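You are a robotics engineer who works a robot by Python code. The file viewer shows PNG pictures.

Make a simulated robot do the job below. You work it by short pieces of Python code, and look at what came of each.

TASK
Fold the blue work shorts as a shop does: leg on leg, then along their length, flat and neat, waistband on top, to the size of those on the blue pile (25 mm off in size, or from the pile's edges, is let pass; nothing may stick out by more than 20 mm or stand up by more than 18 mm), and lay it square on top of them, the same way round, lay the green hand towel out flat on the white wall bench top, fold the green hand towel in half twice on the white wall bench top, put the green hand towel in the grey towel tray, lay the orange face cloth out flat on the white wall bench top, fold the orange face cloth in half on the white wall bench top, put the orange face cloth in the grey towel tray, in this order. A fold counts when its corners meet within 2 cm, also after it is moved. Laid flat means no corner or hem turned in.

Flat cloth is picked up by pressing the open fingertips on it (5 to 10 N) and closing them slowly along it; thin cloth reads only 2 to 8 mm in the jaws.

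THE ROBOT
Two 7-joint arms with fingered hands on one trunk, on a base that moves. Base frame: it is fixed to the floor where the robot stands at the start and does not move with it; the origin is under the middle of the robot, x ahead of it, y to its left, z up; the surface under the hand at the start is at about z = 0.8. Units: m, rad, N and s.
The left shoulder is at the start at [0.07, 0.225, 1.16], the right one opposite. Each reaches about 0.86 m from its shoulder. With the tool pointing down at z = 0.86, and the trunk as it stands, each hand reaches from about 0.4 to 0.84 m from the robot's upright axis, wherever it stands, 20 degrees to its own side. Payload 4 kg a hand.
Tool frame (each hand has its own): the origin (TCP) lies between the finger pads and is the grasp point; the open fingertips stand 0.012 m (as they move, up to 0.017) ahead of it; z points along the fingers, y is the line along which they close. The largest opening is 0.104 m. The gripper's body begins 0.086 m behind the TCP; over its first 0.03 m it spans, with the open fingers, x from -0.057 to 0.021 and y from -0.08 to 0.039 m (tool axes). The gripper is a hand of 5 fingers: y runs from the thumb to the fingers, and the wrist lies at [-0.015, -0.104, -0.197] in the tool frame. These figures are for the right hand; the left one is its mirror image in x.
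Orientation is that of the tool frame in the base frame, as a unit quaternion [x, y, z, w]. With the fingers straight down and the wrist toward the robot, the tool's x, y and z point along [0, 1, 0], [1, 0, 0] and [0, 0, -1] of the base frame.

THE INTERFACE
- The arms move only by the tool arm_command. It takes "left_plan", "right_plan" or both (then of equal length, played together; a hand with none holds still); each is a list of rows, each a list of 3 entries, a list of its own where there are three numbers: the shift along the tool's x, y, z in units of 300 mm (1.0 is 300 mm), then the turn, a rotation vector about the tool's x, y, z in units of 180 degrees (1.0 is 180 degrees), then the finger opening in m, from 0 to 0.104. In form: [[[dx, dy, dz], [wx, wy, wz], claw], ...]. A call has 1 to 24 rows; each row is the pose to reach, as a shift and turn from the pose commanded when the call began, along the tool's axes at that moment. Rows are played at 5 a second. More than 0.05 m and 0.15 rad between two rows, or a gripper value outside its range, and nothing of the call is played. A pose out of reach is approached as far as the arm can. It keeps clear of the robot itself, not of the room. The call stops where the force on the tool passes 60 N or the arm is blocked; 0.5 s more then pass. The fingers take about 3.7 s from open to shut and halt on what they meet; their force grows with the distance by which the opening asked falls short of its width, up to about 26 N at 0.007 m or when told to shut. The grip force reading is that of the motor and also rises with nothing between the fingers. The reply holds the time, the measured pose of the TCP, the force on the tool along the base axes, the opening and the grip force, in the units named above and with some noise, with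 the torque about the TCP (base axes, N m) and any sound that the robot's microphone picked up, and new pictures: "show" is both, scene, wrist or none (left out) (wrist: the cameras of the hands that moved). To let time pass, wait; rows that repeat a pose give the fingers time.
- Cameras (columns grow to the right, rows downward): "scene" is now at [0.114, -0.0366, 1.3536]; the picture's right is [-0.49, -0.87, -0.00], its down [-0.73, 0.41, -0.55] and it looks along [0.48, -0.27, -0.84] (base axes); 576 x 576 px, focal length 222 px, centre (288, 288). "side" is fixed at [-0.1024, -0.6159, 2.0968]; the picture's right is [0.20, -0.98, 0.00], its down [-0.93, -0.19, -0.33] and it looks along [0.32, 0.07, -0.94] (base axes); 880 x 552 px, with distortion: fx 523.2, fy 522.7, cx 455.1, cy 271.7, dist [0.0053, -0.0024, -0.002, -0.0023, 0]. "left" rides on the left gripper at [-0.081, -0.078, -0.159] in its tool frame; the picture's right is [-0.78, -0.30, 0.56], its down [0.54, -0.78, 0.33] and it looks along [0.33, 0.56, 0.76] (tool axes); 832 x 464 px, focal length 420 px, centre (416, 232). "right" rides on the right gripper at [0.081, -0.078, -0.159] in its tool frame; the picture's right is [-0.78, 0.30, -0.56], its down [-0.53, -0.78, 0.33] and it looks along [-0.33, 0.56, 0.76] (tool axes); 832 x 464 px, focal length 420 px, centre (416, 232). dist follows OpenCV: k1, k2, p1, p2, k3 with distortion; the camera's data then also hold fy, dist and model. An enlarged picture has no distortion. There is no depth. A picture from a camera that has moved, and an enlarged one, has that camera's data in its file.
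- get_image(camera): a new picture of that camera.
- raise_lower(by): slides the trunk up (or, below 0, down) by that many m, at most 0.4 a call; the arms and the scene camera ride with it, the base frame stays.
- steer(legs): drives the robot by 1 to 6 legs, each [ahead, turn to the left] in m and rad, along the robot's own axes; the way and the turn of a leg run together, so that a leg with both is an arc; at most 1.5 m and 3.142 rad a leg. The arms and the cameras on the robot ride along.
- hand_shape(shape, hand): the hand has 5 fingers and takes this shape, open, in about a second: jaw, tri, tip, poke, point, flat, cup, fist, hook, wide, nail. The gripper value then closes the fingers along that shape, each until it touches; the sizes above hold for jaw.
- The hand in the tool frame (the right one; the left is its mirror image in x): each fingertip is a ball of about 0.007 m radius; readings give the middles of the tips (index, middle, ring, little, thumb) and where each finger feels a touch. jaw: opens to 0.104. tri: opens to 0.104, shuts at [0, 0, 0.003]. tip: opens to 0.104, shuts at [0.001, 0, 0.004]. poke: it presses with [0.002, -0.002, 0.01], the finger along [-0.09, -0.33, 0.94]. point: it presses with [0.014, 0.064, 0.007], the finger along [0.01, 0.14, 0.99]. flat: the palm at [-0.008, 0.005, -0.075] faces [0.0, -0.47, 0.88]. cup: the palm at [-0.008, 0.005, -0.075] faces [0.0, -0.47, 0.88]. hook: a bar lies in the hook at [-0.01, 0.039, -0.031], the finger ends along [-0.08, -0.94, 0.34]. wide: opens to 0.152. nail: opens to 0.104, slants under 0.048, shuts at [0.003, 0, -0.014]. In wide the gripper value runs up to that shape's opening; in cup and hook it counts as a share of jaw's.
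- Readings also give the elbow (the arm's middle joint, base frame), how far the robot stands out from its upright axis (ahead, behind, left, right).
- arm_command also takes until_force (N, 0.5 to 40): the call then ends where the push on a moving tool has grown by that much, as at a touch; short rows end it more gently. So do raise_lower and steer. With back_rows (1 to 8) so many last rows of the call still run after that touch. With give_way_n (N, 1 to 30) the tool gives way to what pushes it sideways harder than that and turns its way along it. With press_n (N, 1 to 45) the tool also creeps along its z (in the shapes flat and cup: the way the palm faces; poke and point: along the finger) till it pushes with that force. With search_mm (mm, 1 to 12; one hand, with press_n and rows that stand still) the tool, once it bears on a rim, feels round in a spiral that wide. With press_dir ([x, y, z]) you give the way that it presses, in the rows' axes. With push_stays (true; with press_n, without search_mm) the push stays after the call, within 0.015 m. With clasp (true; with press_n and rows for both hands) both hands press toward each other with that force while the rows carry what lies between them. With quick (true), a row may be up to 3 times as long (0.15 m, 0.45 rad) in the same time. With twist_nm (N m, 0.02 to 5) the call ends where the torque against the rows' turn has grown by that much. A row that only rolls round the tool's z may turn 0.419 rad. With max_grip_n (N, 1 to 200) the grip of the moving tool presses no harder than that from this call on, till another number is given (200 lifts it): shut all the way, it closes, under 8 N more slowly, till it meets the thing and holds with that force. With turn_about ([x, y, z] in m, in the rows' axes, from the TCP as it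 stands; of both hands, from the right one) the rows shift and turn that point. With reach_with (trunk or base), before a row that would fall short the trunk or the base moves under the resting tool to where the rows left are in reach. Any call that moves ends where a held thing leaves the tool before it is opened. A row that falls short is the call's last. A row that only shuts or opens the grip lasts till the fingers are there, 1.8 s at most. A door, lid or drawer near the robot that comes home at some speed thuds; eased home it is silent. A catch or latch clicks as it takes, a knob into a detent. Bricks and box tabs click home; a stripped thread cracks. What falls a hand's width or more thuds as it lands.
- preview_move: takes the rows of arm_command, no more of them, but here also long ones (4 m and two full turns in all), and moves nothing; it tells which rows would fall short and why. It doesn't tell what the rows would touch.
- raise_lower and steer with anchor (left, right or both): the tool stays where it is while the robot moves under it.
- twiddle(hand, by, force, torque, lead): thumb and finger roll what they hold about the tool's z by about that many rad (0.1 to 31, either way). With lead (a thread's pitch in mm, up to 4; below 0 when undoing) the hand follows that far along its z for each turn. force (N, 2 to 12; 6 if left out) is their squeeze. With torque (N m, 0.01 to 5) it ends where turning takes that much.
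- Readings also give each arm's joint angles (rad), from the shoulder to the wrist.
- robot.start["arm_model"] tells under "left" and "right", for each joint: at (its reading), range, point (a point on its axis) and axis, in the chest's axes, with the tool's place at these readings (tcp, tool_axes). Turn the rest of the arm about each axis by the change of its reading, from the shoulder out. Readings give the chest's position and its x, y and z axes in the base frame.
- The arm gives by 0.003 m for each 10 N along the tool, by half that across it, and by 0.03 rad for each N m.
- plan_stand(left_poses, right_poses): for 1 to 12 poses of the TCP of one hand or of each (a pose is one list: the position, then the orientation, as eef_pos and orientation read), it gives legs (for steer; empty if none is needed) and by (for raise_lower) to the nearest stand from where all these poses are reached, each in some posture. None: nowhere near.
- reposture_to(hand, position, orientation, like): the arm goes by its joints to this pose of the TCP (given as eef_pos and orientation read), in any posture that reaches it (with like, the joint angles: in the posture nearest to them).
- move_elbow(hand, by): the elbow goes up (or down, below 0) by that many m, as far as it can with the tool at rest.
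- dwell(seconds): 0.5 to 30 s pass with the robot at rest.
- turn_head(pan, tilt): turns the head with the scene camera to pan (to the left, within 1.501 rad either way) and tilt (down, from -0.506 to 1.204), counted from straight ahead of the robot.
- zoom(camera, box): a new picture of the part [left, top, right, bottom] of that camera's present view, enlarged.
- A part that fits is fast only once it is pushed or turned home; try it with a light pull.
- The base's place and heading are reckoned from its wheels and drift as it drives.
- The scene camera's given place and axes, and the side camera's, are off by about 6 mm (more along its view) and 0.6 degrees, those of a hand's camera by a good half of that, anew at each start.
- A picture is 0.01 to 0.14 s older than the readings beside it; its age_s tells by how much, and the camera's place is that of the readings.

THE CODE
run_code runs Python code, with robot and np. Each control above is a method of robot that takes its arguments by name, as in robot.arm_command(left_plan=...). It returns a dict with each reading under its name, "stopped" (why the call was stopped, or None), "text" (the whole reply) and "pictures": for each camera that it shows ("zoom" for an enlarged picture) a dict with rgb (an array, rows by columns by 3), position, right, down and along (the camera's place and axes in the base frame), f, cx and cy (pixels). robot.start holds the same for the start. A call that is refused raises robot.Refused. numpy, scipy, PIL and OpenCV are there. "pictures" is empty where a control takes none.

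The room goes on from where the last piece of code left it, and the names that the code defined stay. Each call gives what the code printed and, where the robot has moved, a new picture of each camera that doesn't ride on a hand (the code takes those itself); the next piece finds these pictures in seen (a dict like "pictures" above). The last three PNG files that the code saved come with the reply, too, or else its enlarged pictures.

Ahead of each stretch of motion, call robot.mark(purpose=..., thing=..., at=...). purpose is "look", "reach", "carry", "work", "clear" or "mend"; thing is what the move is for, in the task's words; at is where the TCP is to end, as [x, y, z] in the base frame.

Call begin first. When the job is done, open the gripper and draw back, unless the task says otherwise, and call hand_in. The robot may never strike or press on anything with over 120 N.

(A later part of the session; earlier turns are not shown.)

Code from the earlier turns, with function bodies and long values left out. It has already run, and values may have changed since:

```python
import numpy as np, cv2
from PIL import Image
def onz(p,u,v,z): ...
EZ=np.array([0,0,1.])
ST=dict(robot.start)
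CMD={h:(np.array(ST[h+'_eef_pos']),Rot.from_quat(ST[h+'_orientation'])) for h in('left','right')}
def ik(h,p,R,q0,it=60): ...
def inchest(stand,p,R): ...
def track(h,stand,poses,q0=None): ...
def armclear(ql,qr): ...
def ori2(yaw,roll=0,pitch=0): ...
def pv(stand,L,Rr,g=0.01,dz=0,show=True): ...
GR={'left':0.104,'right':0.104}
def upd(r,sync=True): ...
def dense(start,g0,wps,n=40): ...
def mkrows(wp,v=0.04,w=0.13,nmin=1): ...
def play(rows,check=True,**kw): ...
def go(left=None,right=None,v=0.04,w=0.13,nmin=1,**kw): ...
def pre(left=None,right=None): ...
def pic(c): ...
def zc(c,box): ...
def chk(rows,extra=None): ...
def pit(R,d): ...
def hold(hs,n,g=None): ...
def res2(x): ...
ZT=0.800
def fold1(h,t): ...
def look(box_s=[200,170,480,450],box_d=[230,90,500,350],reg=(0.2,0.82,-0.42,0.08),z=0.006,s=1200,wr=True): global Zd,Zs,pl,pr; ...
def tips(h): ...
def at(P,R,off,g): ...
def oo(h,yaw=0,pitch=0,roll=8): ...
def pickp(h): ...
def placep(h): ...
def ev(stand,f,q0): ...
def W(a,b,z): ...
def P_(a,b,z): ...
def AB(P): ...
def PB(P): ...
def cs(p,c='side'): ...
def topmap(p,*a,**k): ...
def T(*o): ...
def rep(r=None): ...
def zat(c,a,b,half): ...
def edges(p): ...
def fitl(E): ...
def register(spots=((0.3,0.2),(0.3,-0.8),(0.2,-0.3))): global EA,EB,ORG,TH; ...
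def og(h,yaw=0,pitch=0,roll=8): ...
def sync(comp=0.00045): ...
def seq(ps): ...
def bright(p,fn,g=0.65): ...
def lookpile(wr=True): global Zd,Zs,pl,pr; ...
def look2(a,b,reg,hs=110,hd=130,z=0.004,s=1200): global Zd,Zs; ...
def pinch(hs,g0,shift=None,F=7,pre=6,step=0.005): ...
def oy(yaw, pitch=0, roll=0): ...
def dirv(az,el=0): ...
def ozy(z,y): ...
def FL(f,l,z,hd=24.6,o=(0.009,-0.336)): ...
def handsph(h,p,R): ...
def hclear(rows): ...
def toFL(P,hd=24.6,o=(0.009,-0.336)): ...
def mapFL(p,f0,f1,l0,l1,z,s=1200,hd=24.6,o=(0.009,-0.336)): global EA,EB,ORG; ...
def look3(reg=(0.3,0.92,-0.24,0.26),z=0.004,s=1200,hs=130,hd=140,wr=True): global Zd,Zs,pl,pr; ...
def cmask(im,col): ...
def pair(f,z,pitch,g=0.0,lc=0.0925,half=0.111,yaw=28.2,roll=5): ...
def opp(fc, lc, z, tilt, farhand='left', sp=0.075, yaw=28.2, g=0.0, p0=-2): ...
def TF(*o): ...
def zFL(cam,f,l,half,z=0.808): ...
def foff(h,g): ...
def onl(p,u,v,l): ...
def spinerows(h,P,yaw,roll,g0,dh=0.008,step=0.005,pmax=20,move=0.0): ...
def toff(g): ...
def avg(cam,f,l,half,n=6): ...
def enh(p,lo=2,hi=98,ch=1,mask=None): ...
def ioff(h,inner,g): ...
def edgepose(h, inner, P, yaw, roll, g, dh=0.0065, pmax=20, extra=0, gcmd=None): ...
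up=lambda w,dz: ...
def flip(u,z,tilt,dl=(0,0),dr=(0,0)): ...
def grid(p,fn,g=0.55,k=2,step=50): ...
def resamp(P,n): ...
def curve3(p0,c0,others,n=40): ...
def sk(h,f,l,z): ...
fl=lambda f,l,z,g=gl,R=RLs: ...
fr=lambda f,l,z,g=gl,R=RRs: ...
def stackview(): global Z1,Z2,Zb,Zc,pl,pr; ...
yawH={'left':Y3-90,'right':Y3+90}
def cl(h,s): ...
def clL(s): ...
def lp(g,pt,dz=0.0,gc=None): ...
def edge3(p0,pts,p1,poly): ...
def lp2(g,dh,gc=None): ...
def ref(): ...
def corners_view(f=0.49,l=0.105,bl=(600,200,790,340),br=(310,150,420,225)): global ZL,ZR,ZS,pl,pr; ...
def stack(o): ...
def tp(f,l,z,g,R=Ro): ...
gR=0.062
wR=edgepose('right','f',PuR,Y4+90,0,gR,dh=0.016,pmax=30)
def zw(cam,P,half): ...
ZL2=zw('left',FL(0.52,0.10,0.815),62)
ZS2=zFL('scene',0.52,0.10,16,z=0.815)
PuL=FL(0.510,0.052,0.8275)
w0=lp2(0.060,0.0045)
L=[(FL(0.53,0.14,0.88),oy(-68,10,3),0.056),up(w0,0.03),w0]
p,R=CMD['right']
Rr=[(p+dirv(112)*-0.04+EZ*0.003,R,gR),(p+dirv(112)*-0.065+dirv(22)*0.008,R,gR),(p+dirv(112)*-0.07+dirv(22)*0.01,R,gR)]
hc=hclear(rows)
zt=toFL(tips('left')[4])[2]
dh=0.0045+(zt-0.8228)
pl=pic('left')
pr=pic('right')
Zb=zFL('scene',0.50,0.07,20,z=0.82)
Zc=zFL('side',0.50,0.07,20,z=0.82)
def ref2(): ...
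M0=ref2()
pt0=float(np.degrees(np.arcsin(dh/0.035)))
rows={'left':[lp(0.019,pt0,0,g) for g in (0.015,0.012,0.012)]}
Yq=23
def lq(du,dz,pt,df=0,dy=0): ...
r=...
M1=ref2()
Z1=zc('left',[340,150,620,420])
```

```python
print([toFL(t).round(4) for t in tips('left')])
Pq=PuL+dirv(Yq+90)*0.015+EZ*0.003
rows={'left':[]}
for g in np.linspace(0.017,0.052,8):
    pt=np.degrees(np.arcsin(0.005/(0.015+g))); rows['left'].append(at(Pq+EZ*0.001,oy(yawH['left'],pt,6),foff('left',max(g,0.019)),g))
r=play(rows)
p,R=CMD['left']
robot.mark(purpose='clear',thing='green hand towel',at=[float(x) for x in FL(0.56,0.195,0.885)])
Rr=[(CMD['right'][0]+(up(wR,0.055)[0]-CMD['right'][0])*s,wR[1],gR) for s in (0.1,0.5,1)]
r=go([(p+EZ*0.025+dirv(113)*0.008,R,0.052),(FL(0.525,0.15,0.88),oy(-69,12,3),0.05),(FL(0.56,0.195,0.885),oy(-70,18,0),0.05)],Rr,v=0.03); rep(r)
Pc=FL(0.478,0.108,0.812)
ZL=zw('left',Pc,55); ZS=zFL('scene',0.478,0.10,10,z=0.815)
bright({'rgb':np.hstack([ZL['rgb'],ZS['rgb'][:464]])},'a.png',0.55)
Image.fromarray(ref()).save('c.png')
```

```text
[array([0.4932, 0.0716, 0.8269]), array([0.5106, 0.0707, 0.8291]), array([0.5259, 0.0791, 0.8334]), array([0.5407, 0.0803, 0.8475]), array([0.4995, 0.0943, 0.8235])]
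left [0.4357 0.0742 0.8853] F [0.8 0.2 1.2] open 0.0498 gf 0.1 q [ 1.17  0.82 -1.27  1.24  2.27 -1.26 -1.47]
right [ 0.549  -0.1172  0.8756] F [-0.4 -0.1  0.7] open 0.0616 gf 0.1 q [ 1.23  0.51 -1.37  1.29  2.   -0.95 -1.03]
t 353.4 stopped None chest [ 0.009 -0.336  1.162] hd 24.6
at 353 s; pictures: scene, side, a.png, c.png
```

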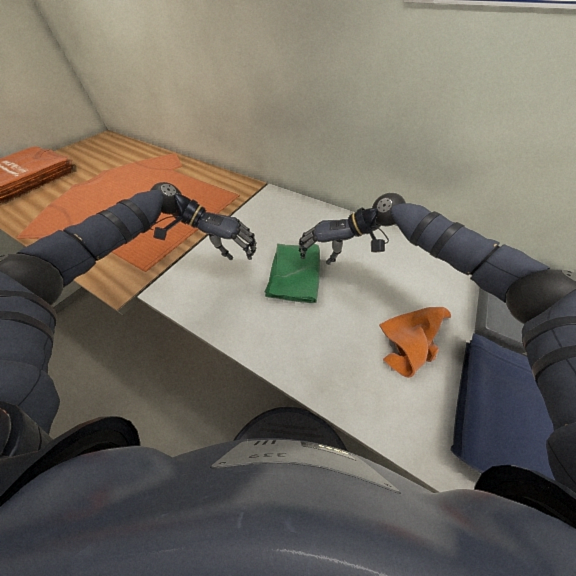

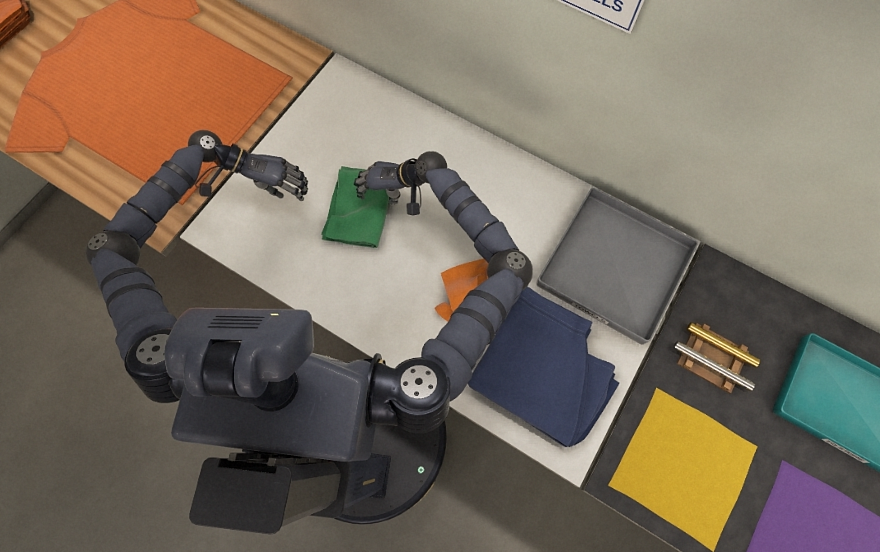

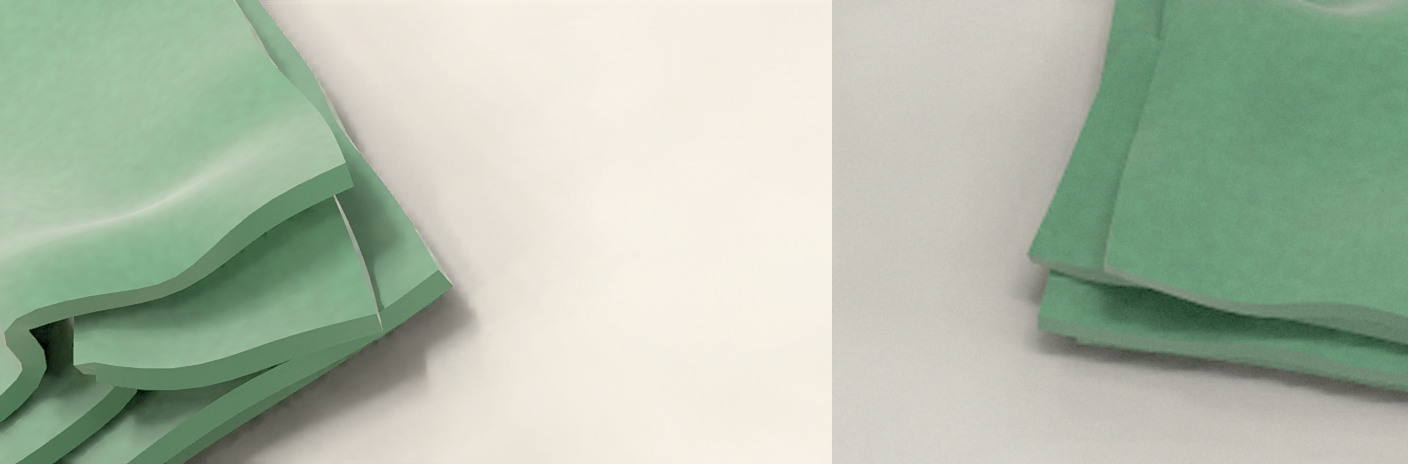

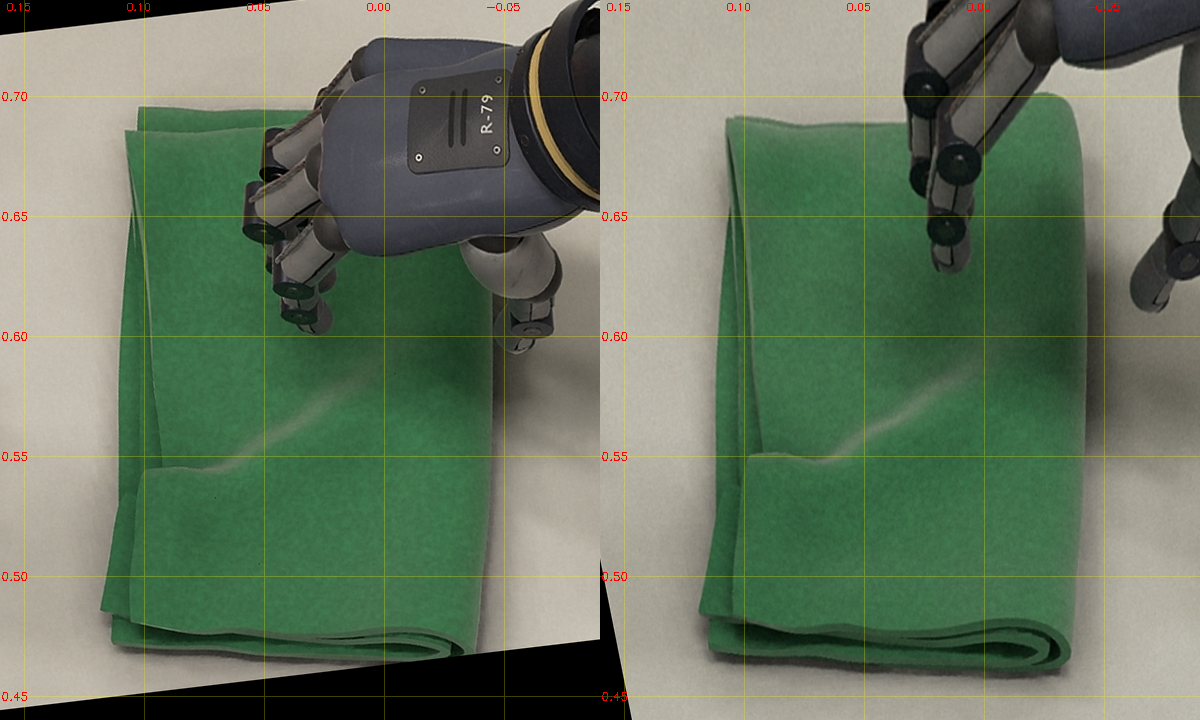

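```python
S2=stack({'Ain':((1040-832,322),(446,279),None),'Bin':((1030-832,256),(381,323),None),'Bout':((1106-832,268),(349,174),None)})
print('Aout',toFL(onz(ZS,1077-832,340,0.7995)).round(4))
r=upd(robot.dwell(seconds=1.0),False)
Zt=zat('side',0.74,-0.737,75); bright(Zt,'a.png',0.8)
p=pic('side'); Image.fromarray(topmap(p,0.5,0.95,-0.95,-0.5,0.803,1600)).save('b.png')
```

```text
Ain [0.4777 0.1154 0.8065] [0.0015 0.0015]
Bin [0.4894 0.119  0.8103] [0.0014 0.0014]
Bout [0.4795 0.1021 0.8239] [0.0017 0.0017]
{'Ain-Bin': 12.3, 'Ain-Bout': 13.4, 'Bin-Bout': 19.6}
Aout [0.4772 0.1098 0.7995]
at 354 s; pictures: scene, side, a.png, b.png
```

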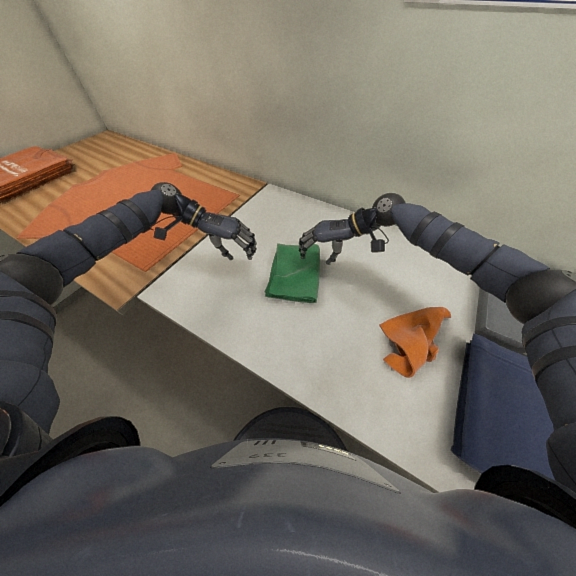

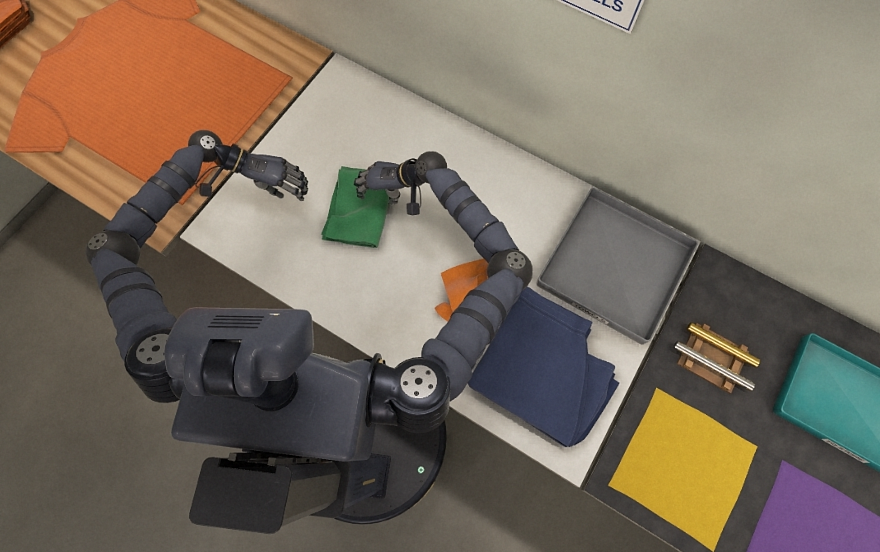

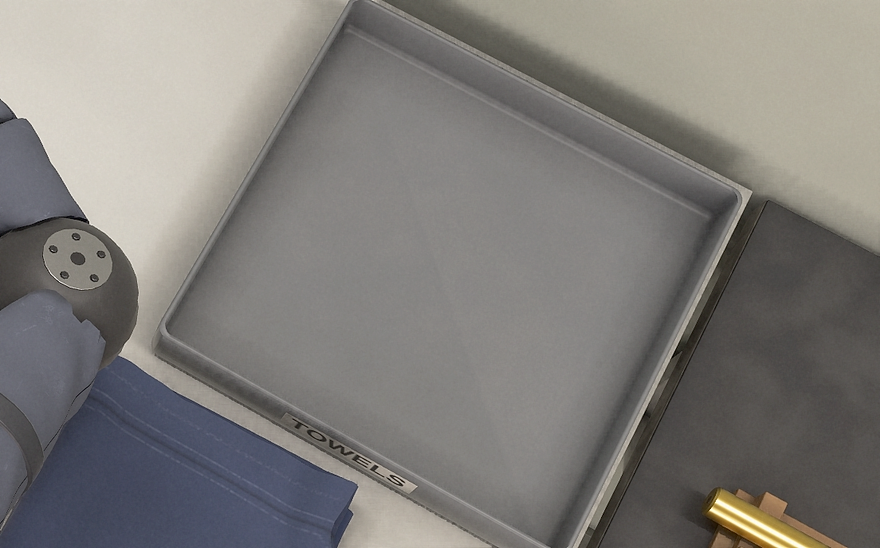

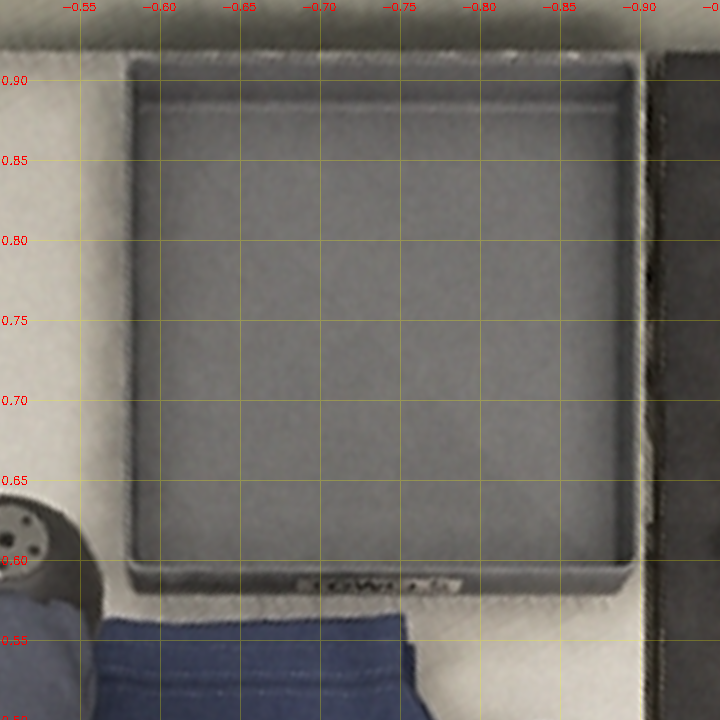

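```python
Y4=23.5
PuR=FL(0.594,0.012,0.8235)
wR=edgepose('right','f',PuR,Y4+90,0,gR,dh=0.014,pmax=30)
robot.mark(purpose='reach',thing='green hand towel',at=[float(x) for x in wR[0]])
r=go(None,[up(wR,0.02),up(wR,0.003)],v=0.02)
r=play(hold(['right'],5),press_n=6); print([toFL(t).round(4) for t in tips('right')],r.get('right_touch'),r['right_force'])
Pn=CMD['right'][0]+CMD['right'][1].apply(foff('right',gR))
ex={'right':[edgepose('right','f',Pn,Y4+90,0,max(0.018,gR-0.005*k+0.002),dh=0.0135,pmax=26,gcmd=max(0,gR-0.005*k)) for k in range(1,14)]}
r=play(ex,press_n=6); rep(r); print([toFL(t).round(4) for t in tips('right')],r.get('right_touch'))
pl=pic('left'); pr=pic('right'); bright({'rgb':np.vstack([pl['rgb'],pr['rgb']])},'b.png',0.6)
Image.fromarray(ref()).save('c.png')
```

```text
[array([0.576 , 0.0127, 0.824 ]), array([0.5933, 0.0126, 0.8233]), array([0.6105, 0.0125, 0.8279]), array([0.6237, 0.0098, 0.8394]), array([ 0.581 , -0.0618,  0.8093])] [None, None, None, None, [0.0034, -0.0429, 0.0116]] [-0.7, -1.0, 4.7]
left [0.4354 0.0738 0.8853] F [0.3 0.9 1.1] open 0.0498 gf 0.1 q [ 1.17  0.82 -1.27  1.24  2.27 -1.26 -1.46]
right [ 0.5388 -0.0954  0.8172] F [-0.7 -2.8  5.7] open 0.0125 gf 26.0 q [ 0.99  0.42 -1.18  1.1   2.14 -0.96 -1.4 ]
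t 359.8 stopped None chest [ 0.009 -0.336  1.162] hd 24.6
[array([0.5763, 0.0148, 0.8205]), array([0.5927, 0.0126, 0.8207]), array([0.6109, 0.0082, 0.8225]), array([0.6245, 0.0042, 0.8332]), array([ 0.5799, -0.0056,  0.8153])] None
at 360 s; pictures: scene, side, b.png, c.png
```

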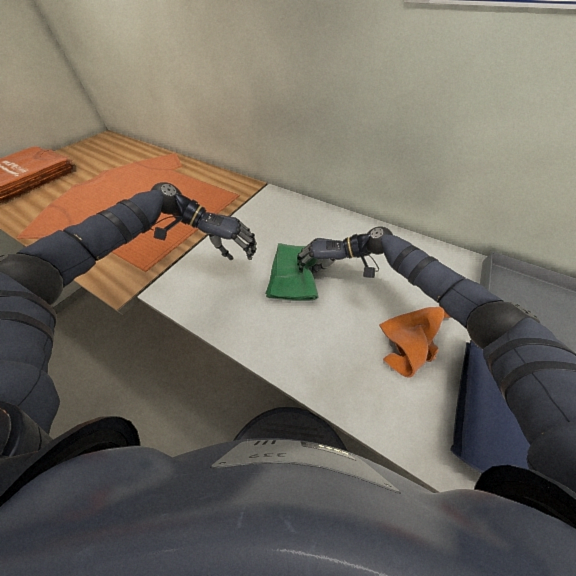

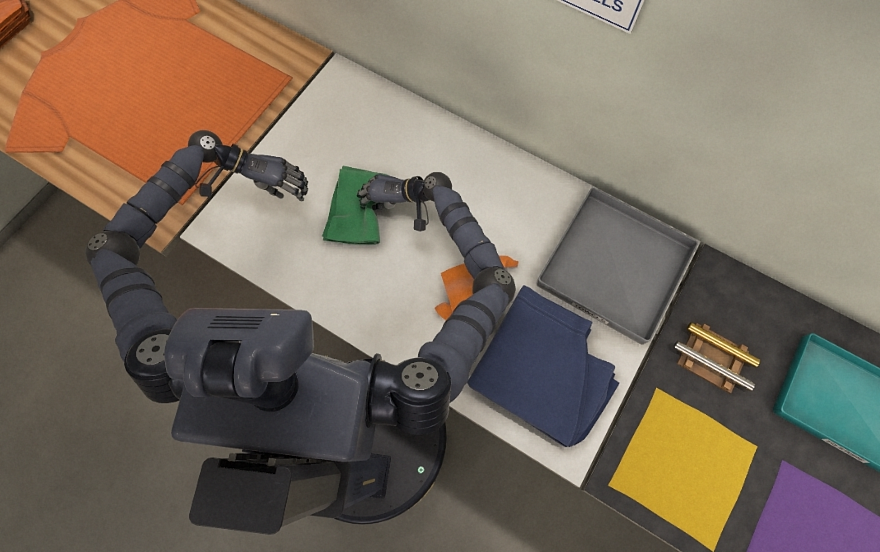

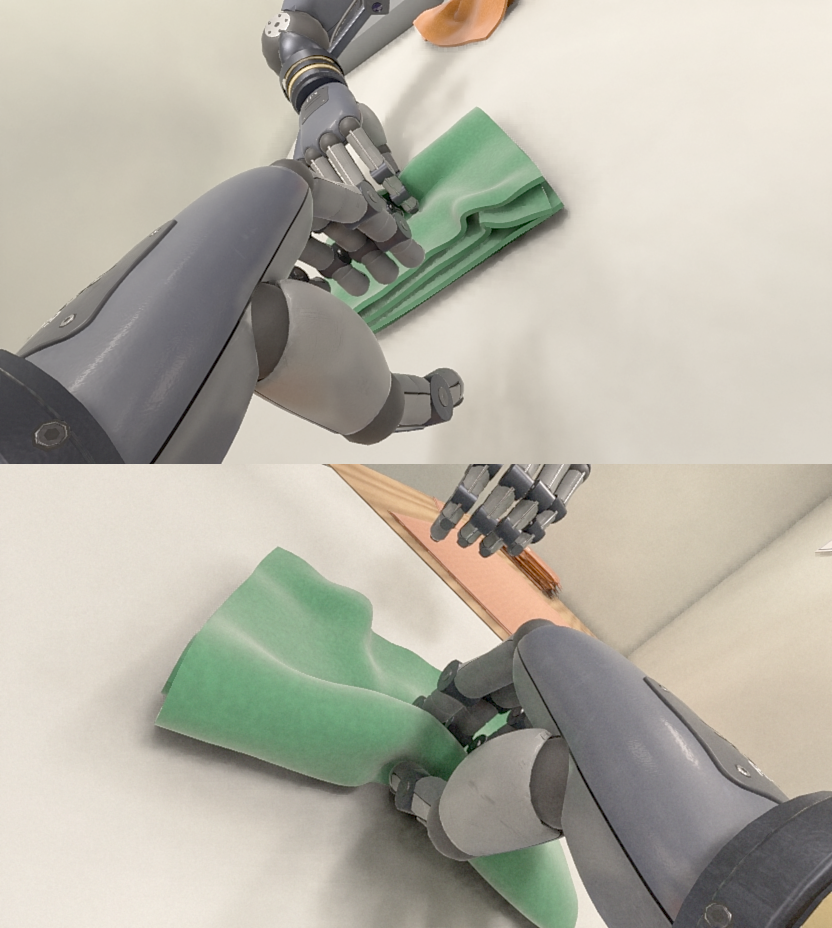

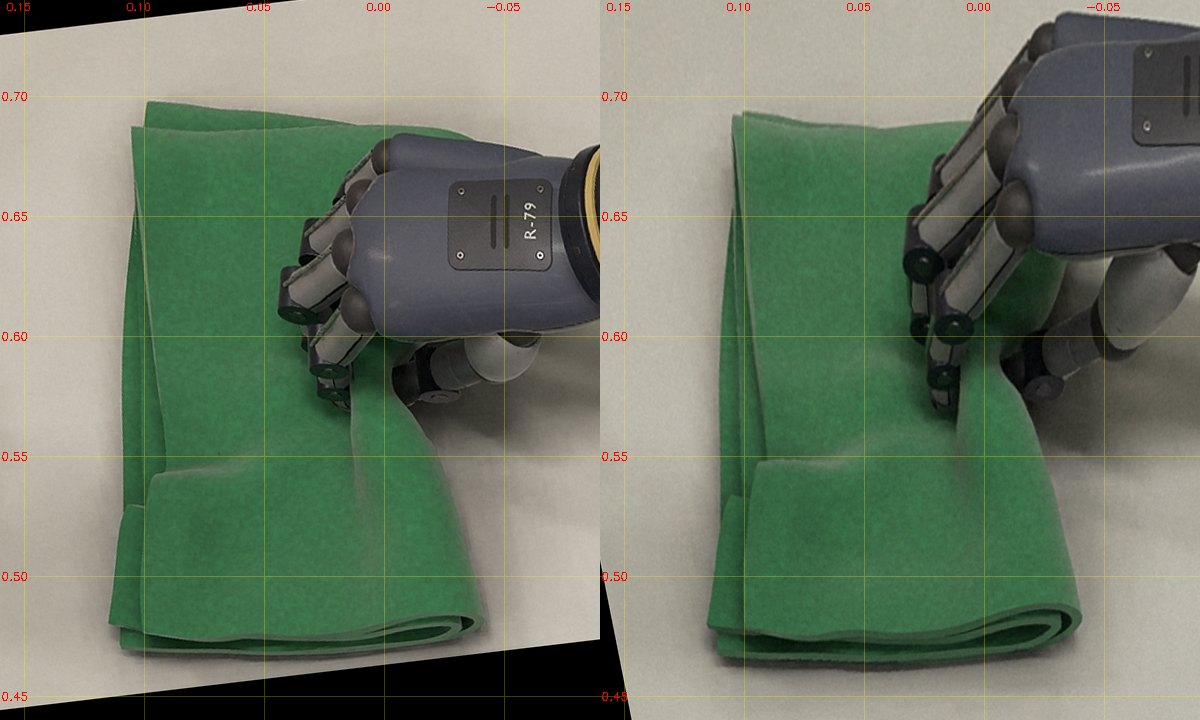

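```python
sync()
print(CMD,GR)
```

```text
{'left': (array([ 0.4395, -0.0954,  0.8853]), Rotation.from_matrix(array([[ 0.99979805, -0.02006458, -0.0011237 ],
                            [-0.01944475, -0.95176302, -0.30621732],
                            [ 0.00507463,  0.30617733, -0.95196097]]))), 'right': (array([ 0.4745  , -0.2906  ,  0.814635]), Rotation.from_matrix(array([[-0.99911018, -0.03999612, -0.01338536],
                            [-0.04180376,  0.89698629,  0.4400773 ],
                            [-0.0055949 ,  0.44024527, -0.89786012]])))} {'left': 0.05, 'right': 0}
at 360 s; pictures: none, as the robot has not moved
```

```python
rep()
ps=pic('side'); pc=pic('scene'); pl=pic('left'); pr=pic('right')
Image.fromarray(ps['rgb']).save('a.png'); Image.fromarray(pc['rgb']).save('b.png'); bright({'rgb':np.vstack([pl['rgb'],pr['rgb']])},'c.png',0.9)
```

```text
left [0.4354 0.0738 0.8853] F [0.3 0.9 1.1] open 0.0498 gf 0.1 q [ 1.17  0.82 -1.27  1.24  2.27 -1.26 -1.46]
right [ 0.5388 -0.0954  0.8172] F [-0.7 -2.8  5.7] open 0.0125 gf 26.0 q [ 0.99  0.42 -1.18  1.1   2.14 -0.96 -1.4 ]
t 359.8 stopped None chest [ 0.009 -0.336  1.162] hd 24.6
at 360 s; pictures: a.png, b.png, c.png
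```

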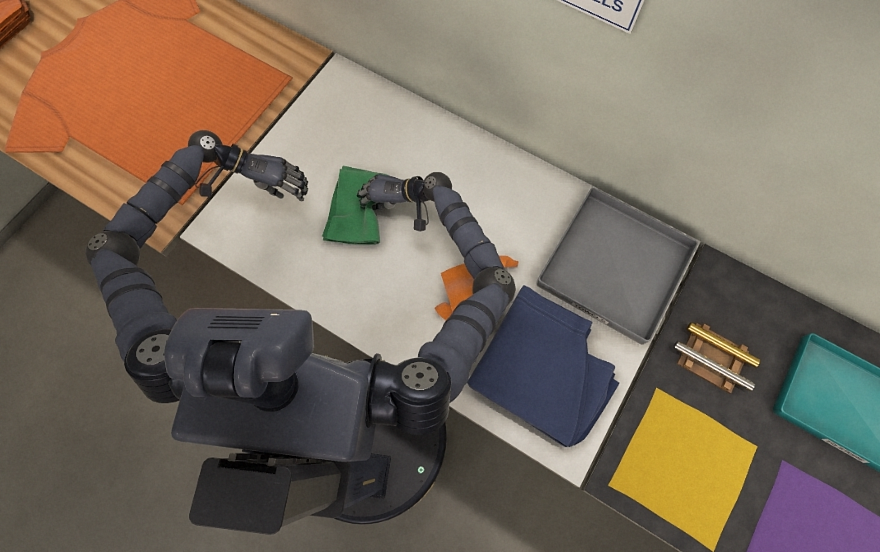

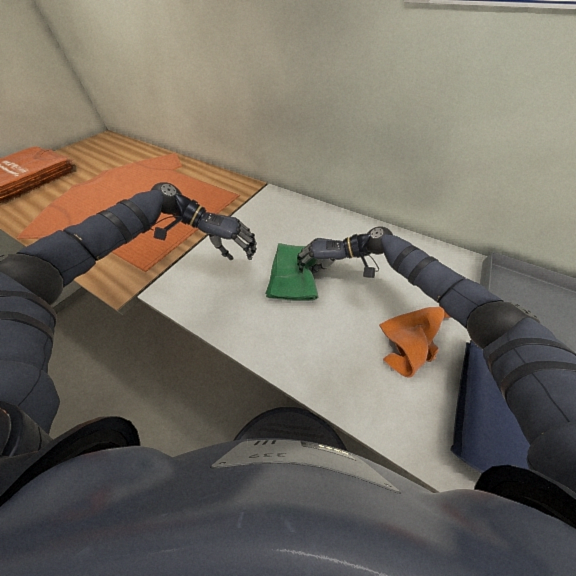

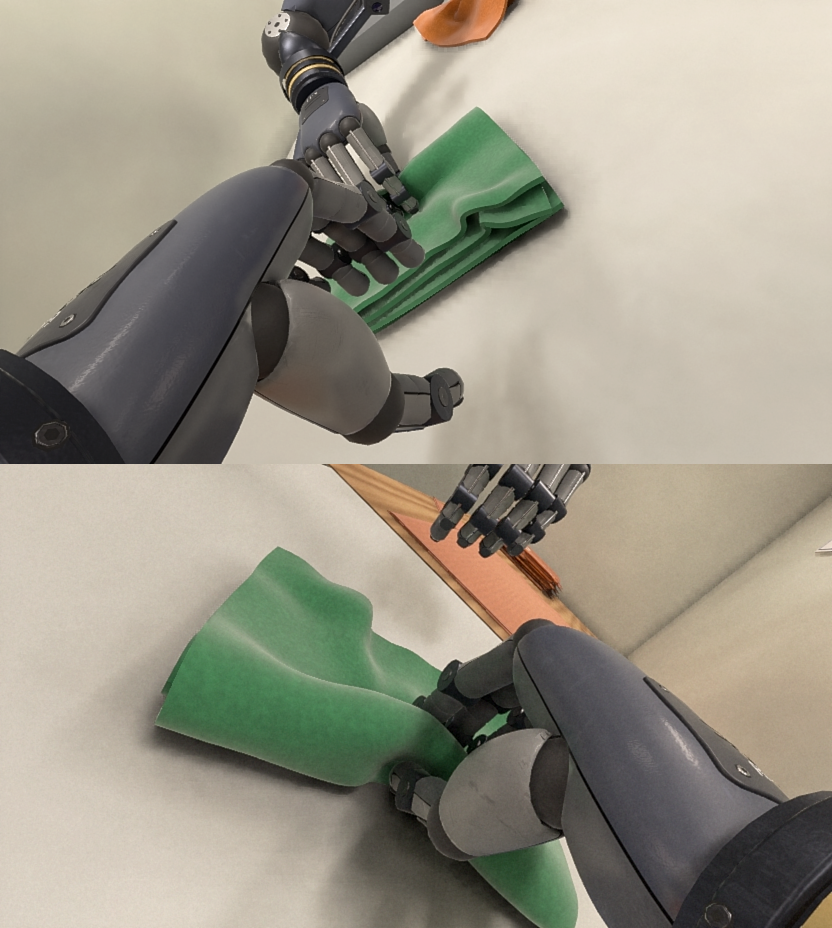

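```python
sync()
p0,R0=CMD['right']; print(toFL(p0))
wp=[(p0+EZ*0.03,R0,0),(p0+EZ*0.09+dirv(113.5)*0.004,R0,0),(p0+EZ*0.155-dirv(113.5)*0.01,oy(110,26,0),0)]
rows=mkrows({'right':wp},v=0.013,w=0.08)
print(len(rows['right']),chk(rows))
robot.mark(purpose='carry',thing='green hand towel',at=list(map(float,wp[-1][0])))
r=play(rows); rep(r)
pl=pic('left'); pr=pic('right'); bright({'rgb':np.vstack([pl['rgb'],pr['rgb']])},'a.png',0.9)
Zs=zFL('scene',0.58,0.03,70,0.92); Image.fromarray(Zs['rgb']).save('b.png')
Zd=zFL('side',0.58,0.03,70,0.92); Image.fromarray(Zd['rgb']).save('c.png')
```

```text
[ 0.58190456 -0.0018104   0.814635  ]
13 every row is in reach
left [0.4359 0.0742 0.8849] F [0.2 0.9 1.2] open 0.0498 gf 0.1 q [ 1.17  0.82 -1.27  1.24  2.27 -1.26 -1.46]
right [ 0.5436 -0.1042  0.97  ] F [-0.6  0.8 -0.6] open 0.0103 gf 26.0 q [ 1.22  0.57 -1.19  1.39  2.09 -0.94 -0.98]
t 362.9 stopped None chest [ 0.01  -0.336  1.162] hd 24.6
at 364 s; pictures: scene, side, a.png, b.png, c.png
```

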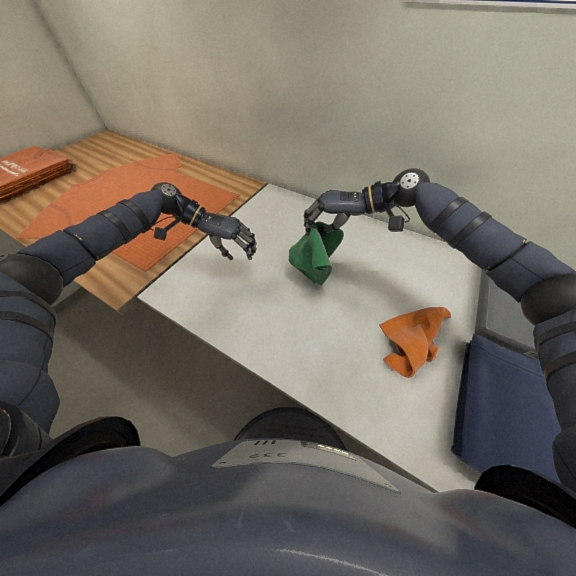

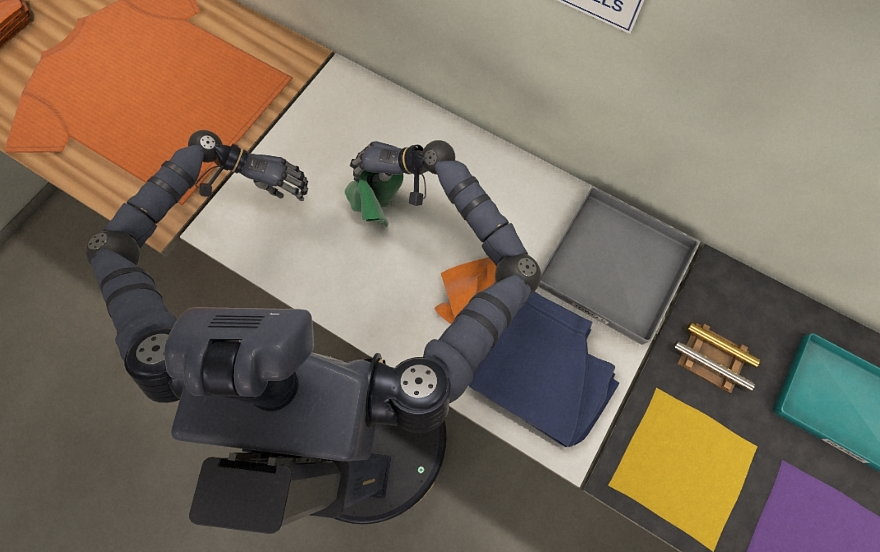

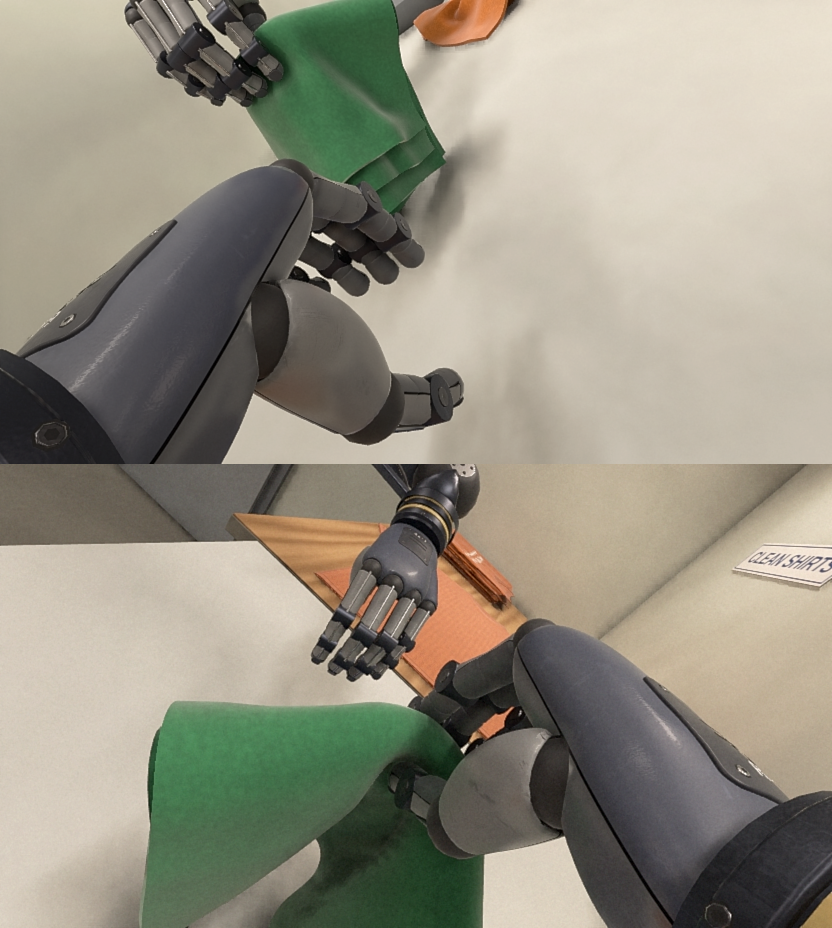

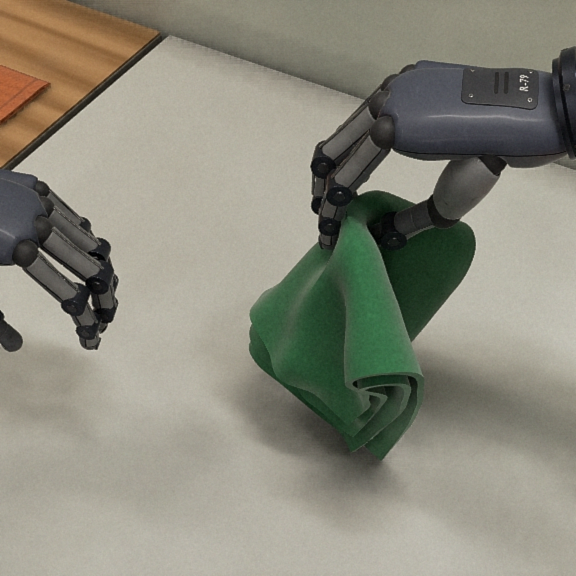

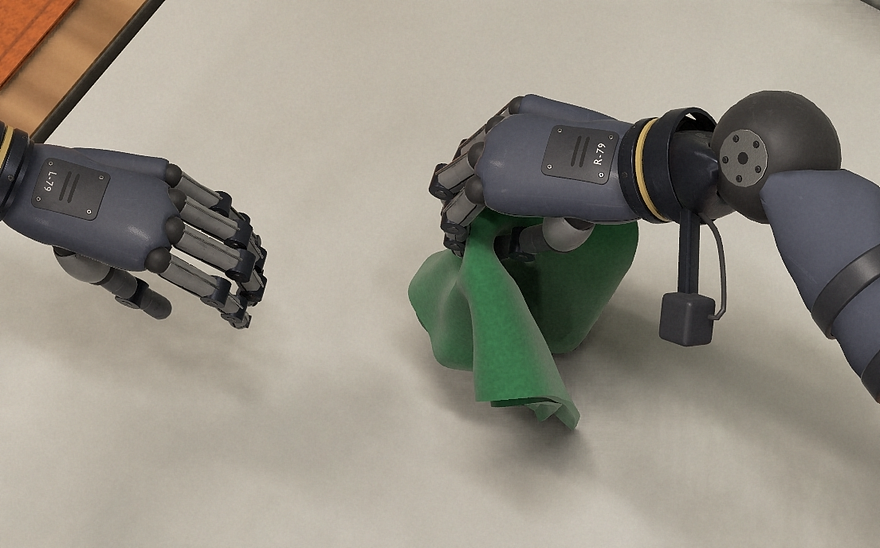

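```python
ZS=zFL('scene',0.55,-0.01,40,0.89); Image.fromarray(ZS['rgb']).save('a.png')
ZD=zFL('side',0.57,-0.01,45,0.89); Image.fromarray(ZD['rgb']).save('b.png')
ZL=zc('left',[200,0,560,230]); Image.fromarray(ZL['rgb']).save('c.png')
print(ZS['rgb'].shape,ZD['rgb'].shape,ZL['rgb'].shape)
print(toFL(tips('right')[1]),toFL(tips('right')[4]))
```

```text
(576, 576, 3) (548, 880, 3) (464, 832, 3)
[0.59388117 0.00175669 0.97277742] [ 0.58021299 -0.01546261  0.96814528]
at 366 s; pictures: a.png, b.png, c.png
```

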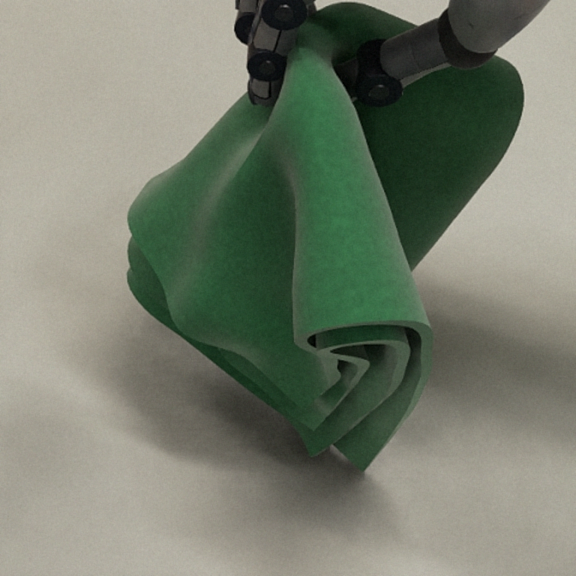

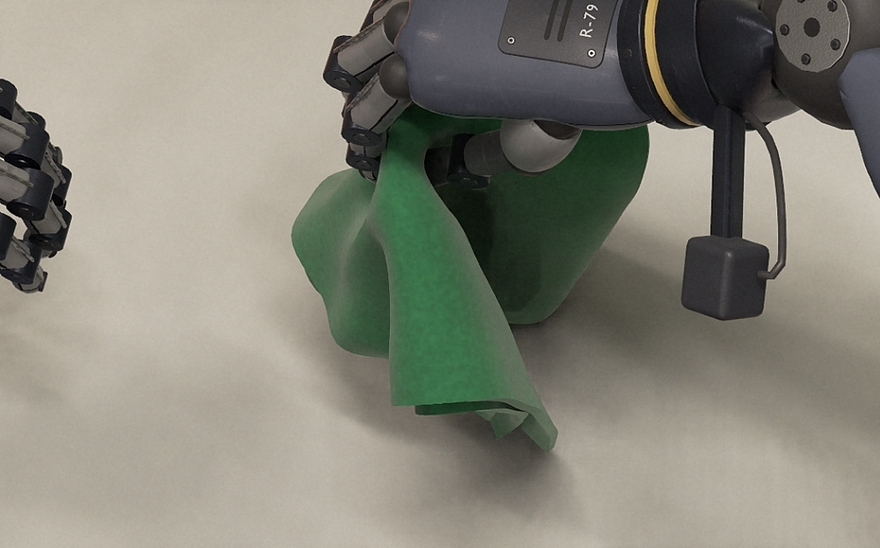

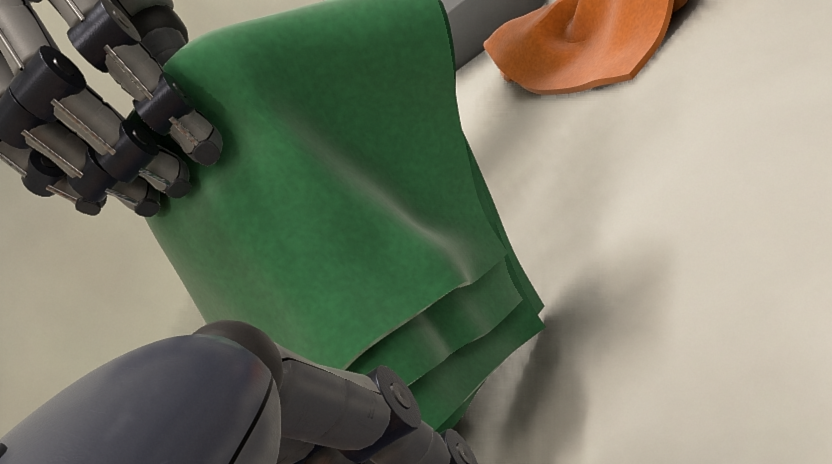

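```python
print('A_out');TF((ZS,364,471),(ZD,552,451),(ZL,544,307))
print('A_in');TF((ZS,314,457),(ZD,500,438),(ZL,543,326)); TF((ZS,314,457),(ZL,543,326))
print('B_in');TF((ZS,315,430),(ZL,522,300))
print('B_out');TF((ZS,340,375),(ZL,505,256))
print('ripple');TF((ZS,338,356),(ZL,470,283))
print('spine near end');TF((ZS,310,332),(ZD,393,404))
print('front bulge');TF((ZS,130,225),(ZD,294,240))
print('far spine end');TF((ZS,522,90),(ZD,648,150))
```

```text
A_out
[ 0.5334 -0.0513  0.8023] [0.0019 0.001  0.0021]
A_in
[ 0.5358 -0.0289  0.8067] [0.0018 0.0013 0.0031]
[ 0.5365 -0.0289  0.8068] [0.0024 0.0024]
B_in
[ 0.5357 -0.0273  0.8259] [0.0019 0.0019]
B_out
[ 0.5348 -0.0326  0.8516] [0.0062 0.0062]
ripple
[ 0.5518 -0.0328  0.8494] [0.0021 0.0021]
spine near end
[ 0.4829 -0.0144  0.9468] [0.0011 0.0011]
front bulge
[0.5779 0.055  0.8924] [0.0001 0.0001]
far spine end
[ 0.6131 -0.094   0.942 ] [0.0029 0.0029]
at 366 s; pictures: none, as the robot has not moved
```

```python
print(toFL(onz(ZD,545,322,0.81)))
ps=pic('side'); Zt=zat('side',0.74,-0.74,110); Image.fromarray(topmap(Zt,0.52,0.96,-0.96,-0.52,0.855,1600)).save('a.png')
Image.fromarray(Zt['rgb']).save('b.png')
bc=-0.752
wp=[(P_(0.585,-0.17,1.02),oy(97,24,0),0),(P_(0.70,-0.42,1.05),oy(52,20,0),0),(P_(0.80,-0.66,1.05),oy(12,18,0),0),(P_(0.842,-0.742,1.025),oy(1,17,0),0),(P_(0.85,bc,0.992),oy(0,17,0),0)]
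rows=mkrows({'right':wp},v=0.03,w=0.09); print(len(rows['right']))
lay=[(P_(0.80,bc,0.955),oy(0,17,0),0),(P_(0.69,bc,0.822),oy(0,17,0),0)]
print(chk({'right':rows['right'][1::2]},{'right':lay}))
```

```text
[ 0.59145023 -0.04051888  0.81      ]
27
every row is in reach
at 366 s; pictures: scene, side, a.png, b.png
```

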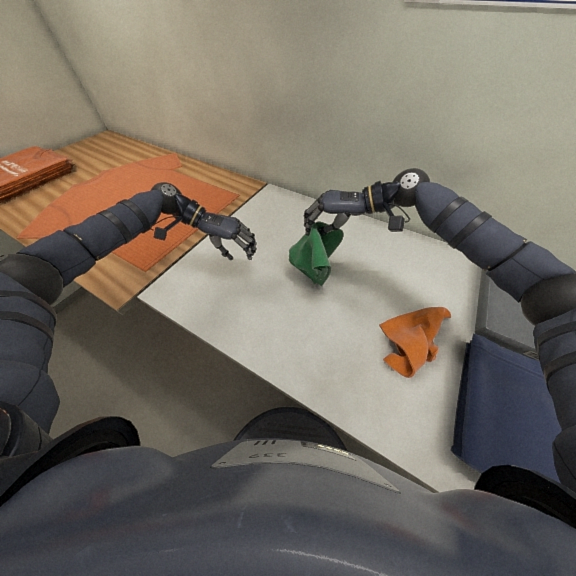

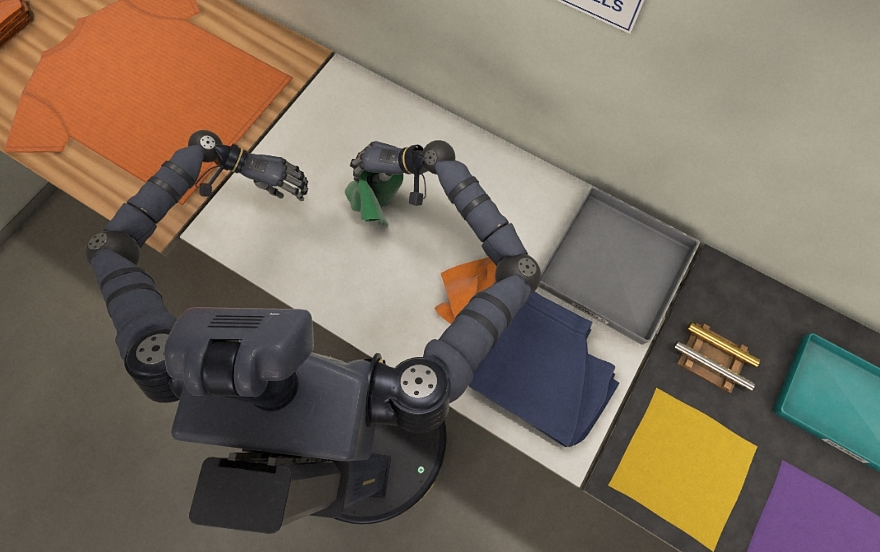

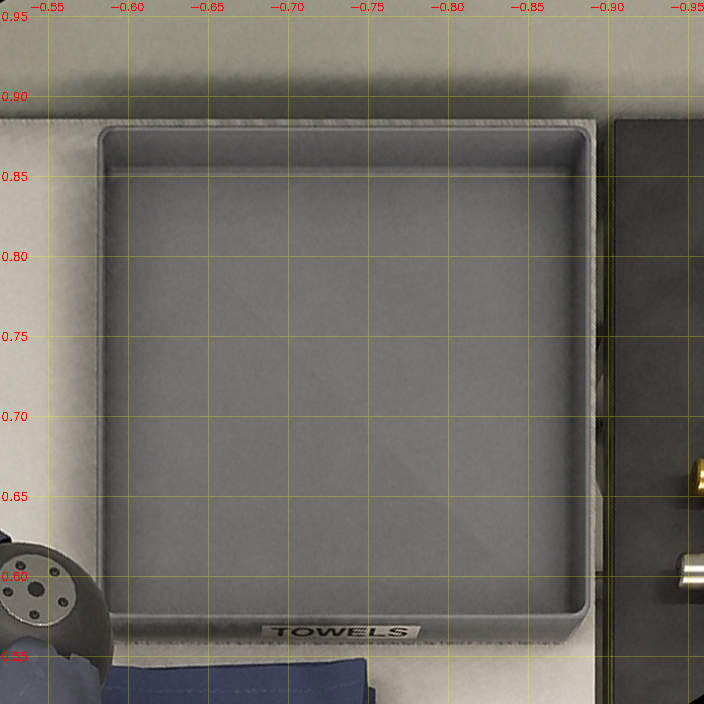

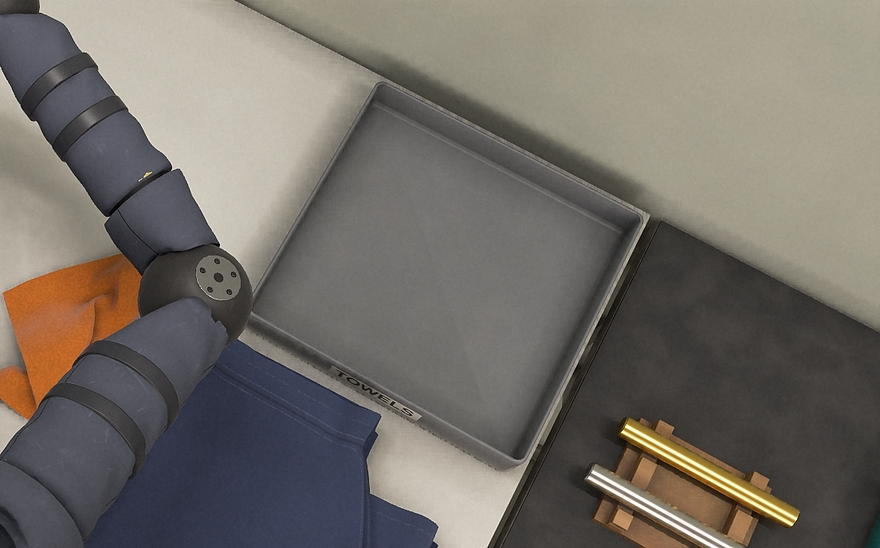

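```python
print(ST['time_s'],PB(CMD['right'][0]))
bc=-0.748
wp=[(P_(0.585,-0.17,1.02),oy(97,24,0),0),(P_(0.70,-0.42,1.05),oy(52,20,0),0),(P_(0.79,-0.66,1.05),oy(12,18,0),0),(P_(0.835,-0.74,1.025),oy(1,17,0),0),(P_(0.845,bc,0.992),oy(0,17,0),0)]
rows=mkrows({'right':wp},v=0.032,w=0.10); print(len(rows['right']))
robot.mark(purpose='carry',thing='green hand towel',at=list(map(float,wp[-1][0])))
r=play(rows); rep(r)
r=robot.turn_head(pan=-0.6,tilt=0.85); upd(r,False)
pr=pic('right'); bright(pr,'a.png',0.8)
ZS=zat('scene',0.9,-0.78,70); bright(ZS,'b.png',0.8)
ZD=zat('side',0.85,-0.75,100); bright(ZD,'c.png',0.8)
```

```text
362.9 [ 0.54282977 -0.10458099  0.969635  ]
25
left [0.4358 0.0741 0.8851] F [1.6 0.9 0.7] open 0.0498 gf 0.0 q [ 1.17  0.82 -1.27  1.24  2.27 -1.26 -1.46]
right [ 0.8451 -0.7475  0.9942] F [-0.6 -0.1 -0.5] open 0.008 gf 25.8 q [ 1.36  1.37 -1.32  1.02  1.4  -0.65  0.13]
t 371.9 stopped None chest [ 0.009 -0.336  1.162] hd 24.6
at 374 s; pictures: scene, side, a.png, b.png, c.png
```

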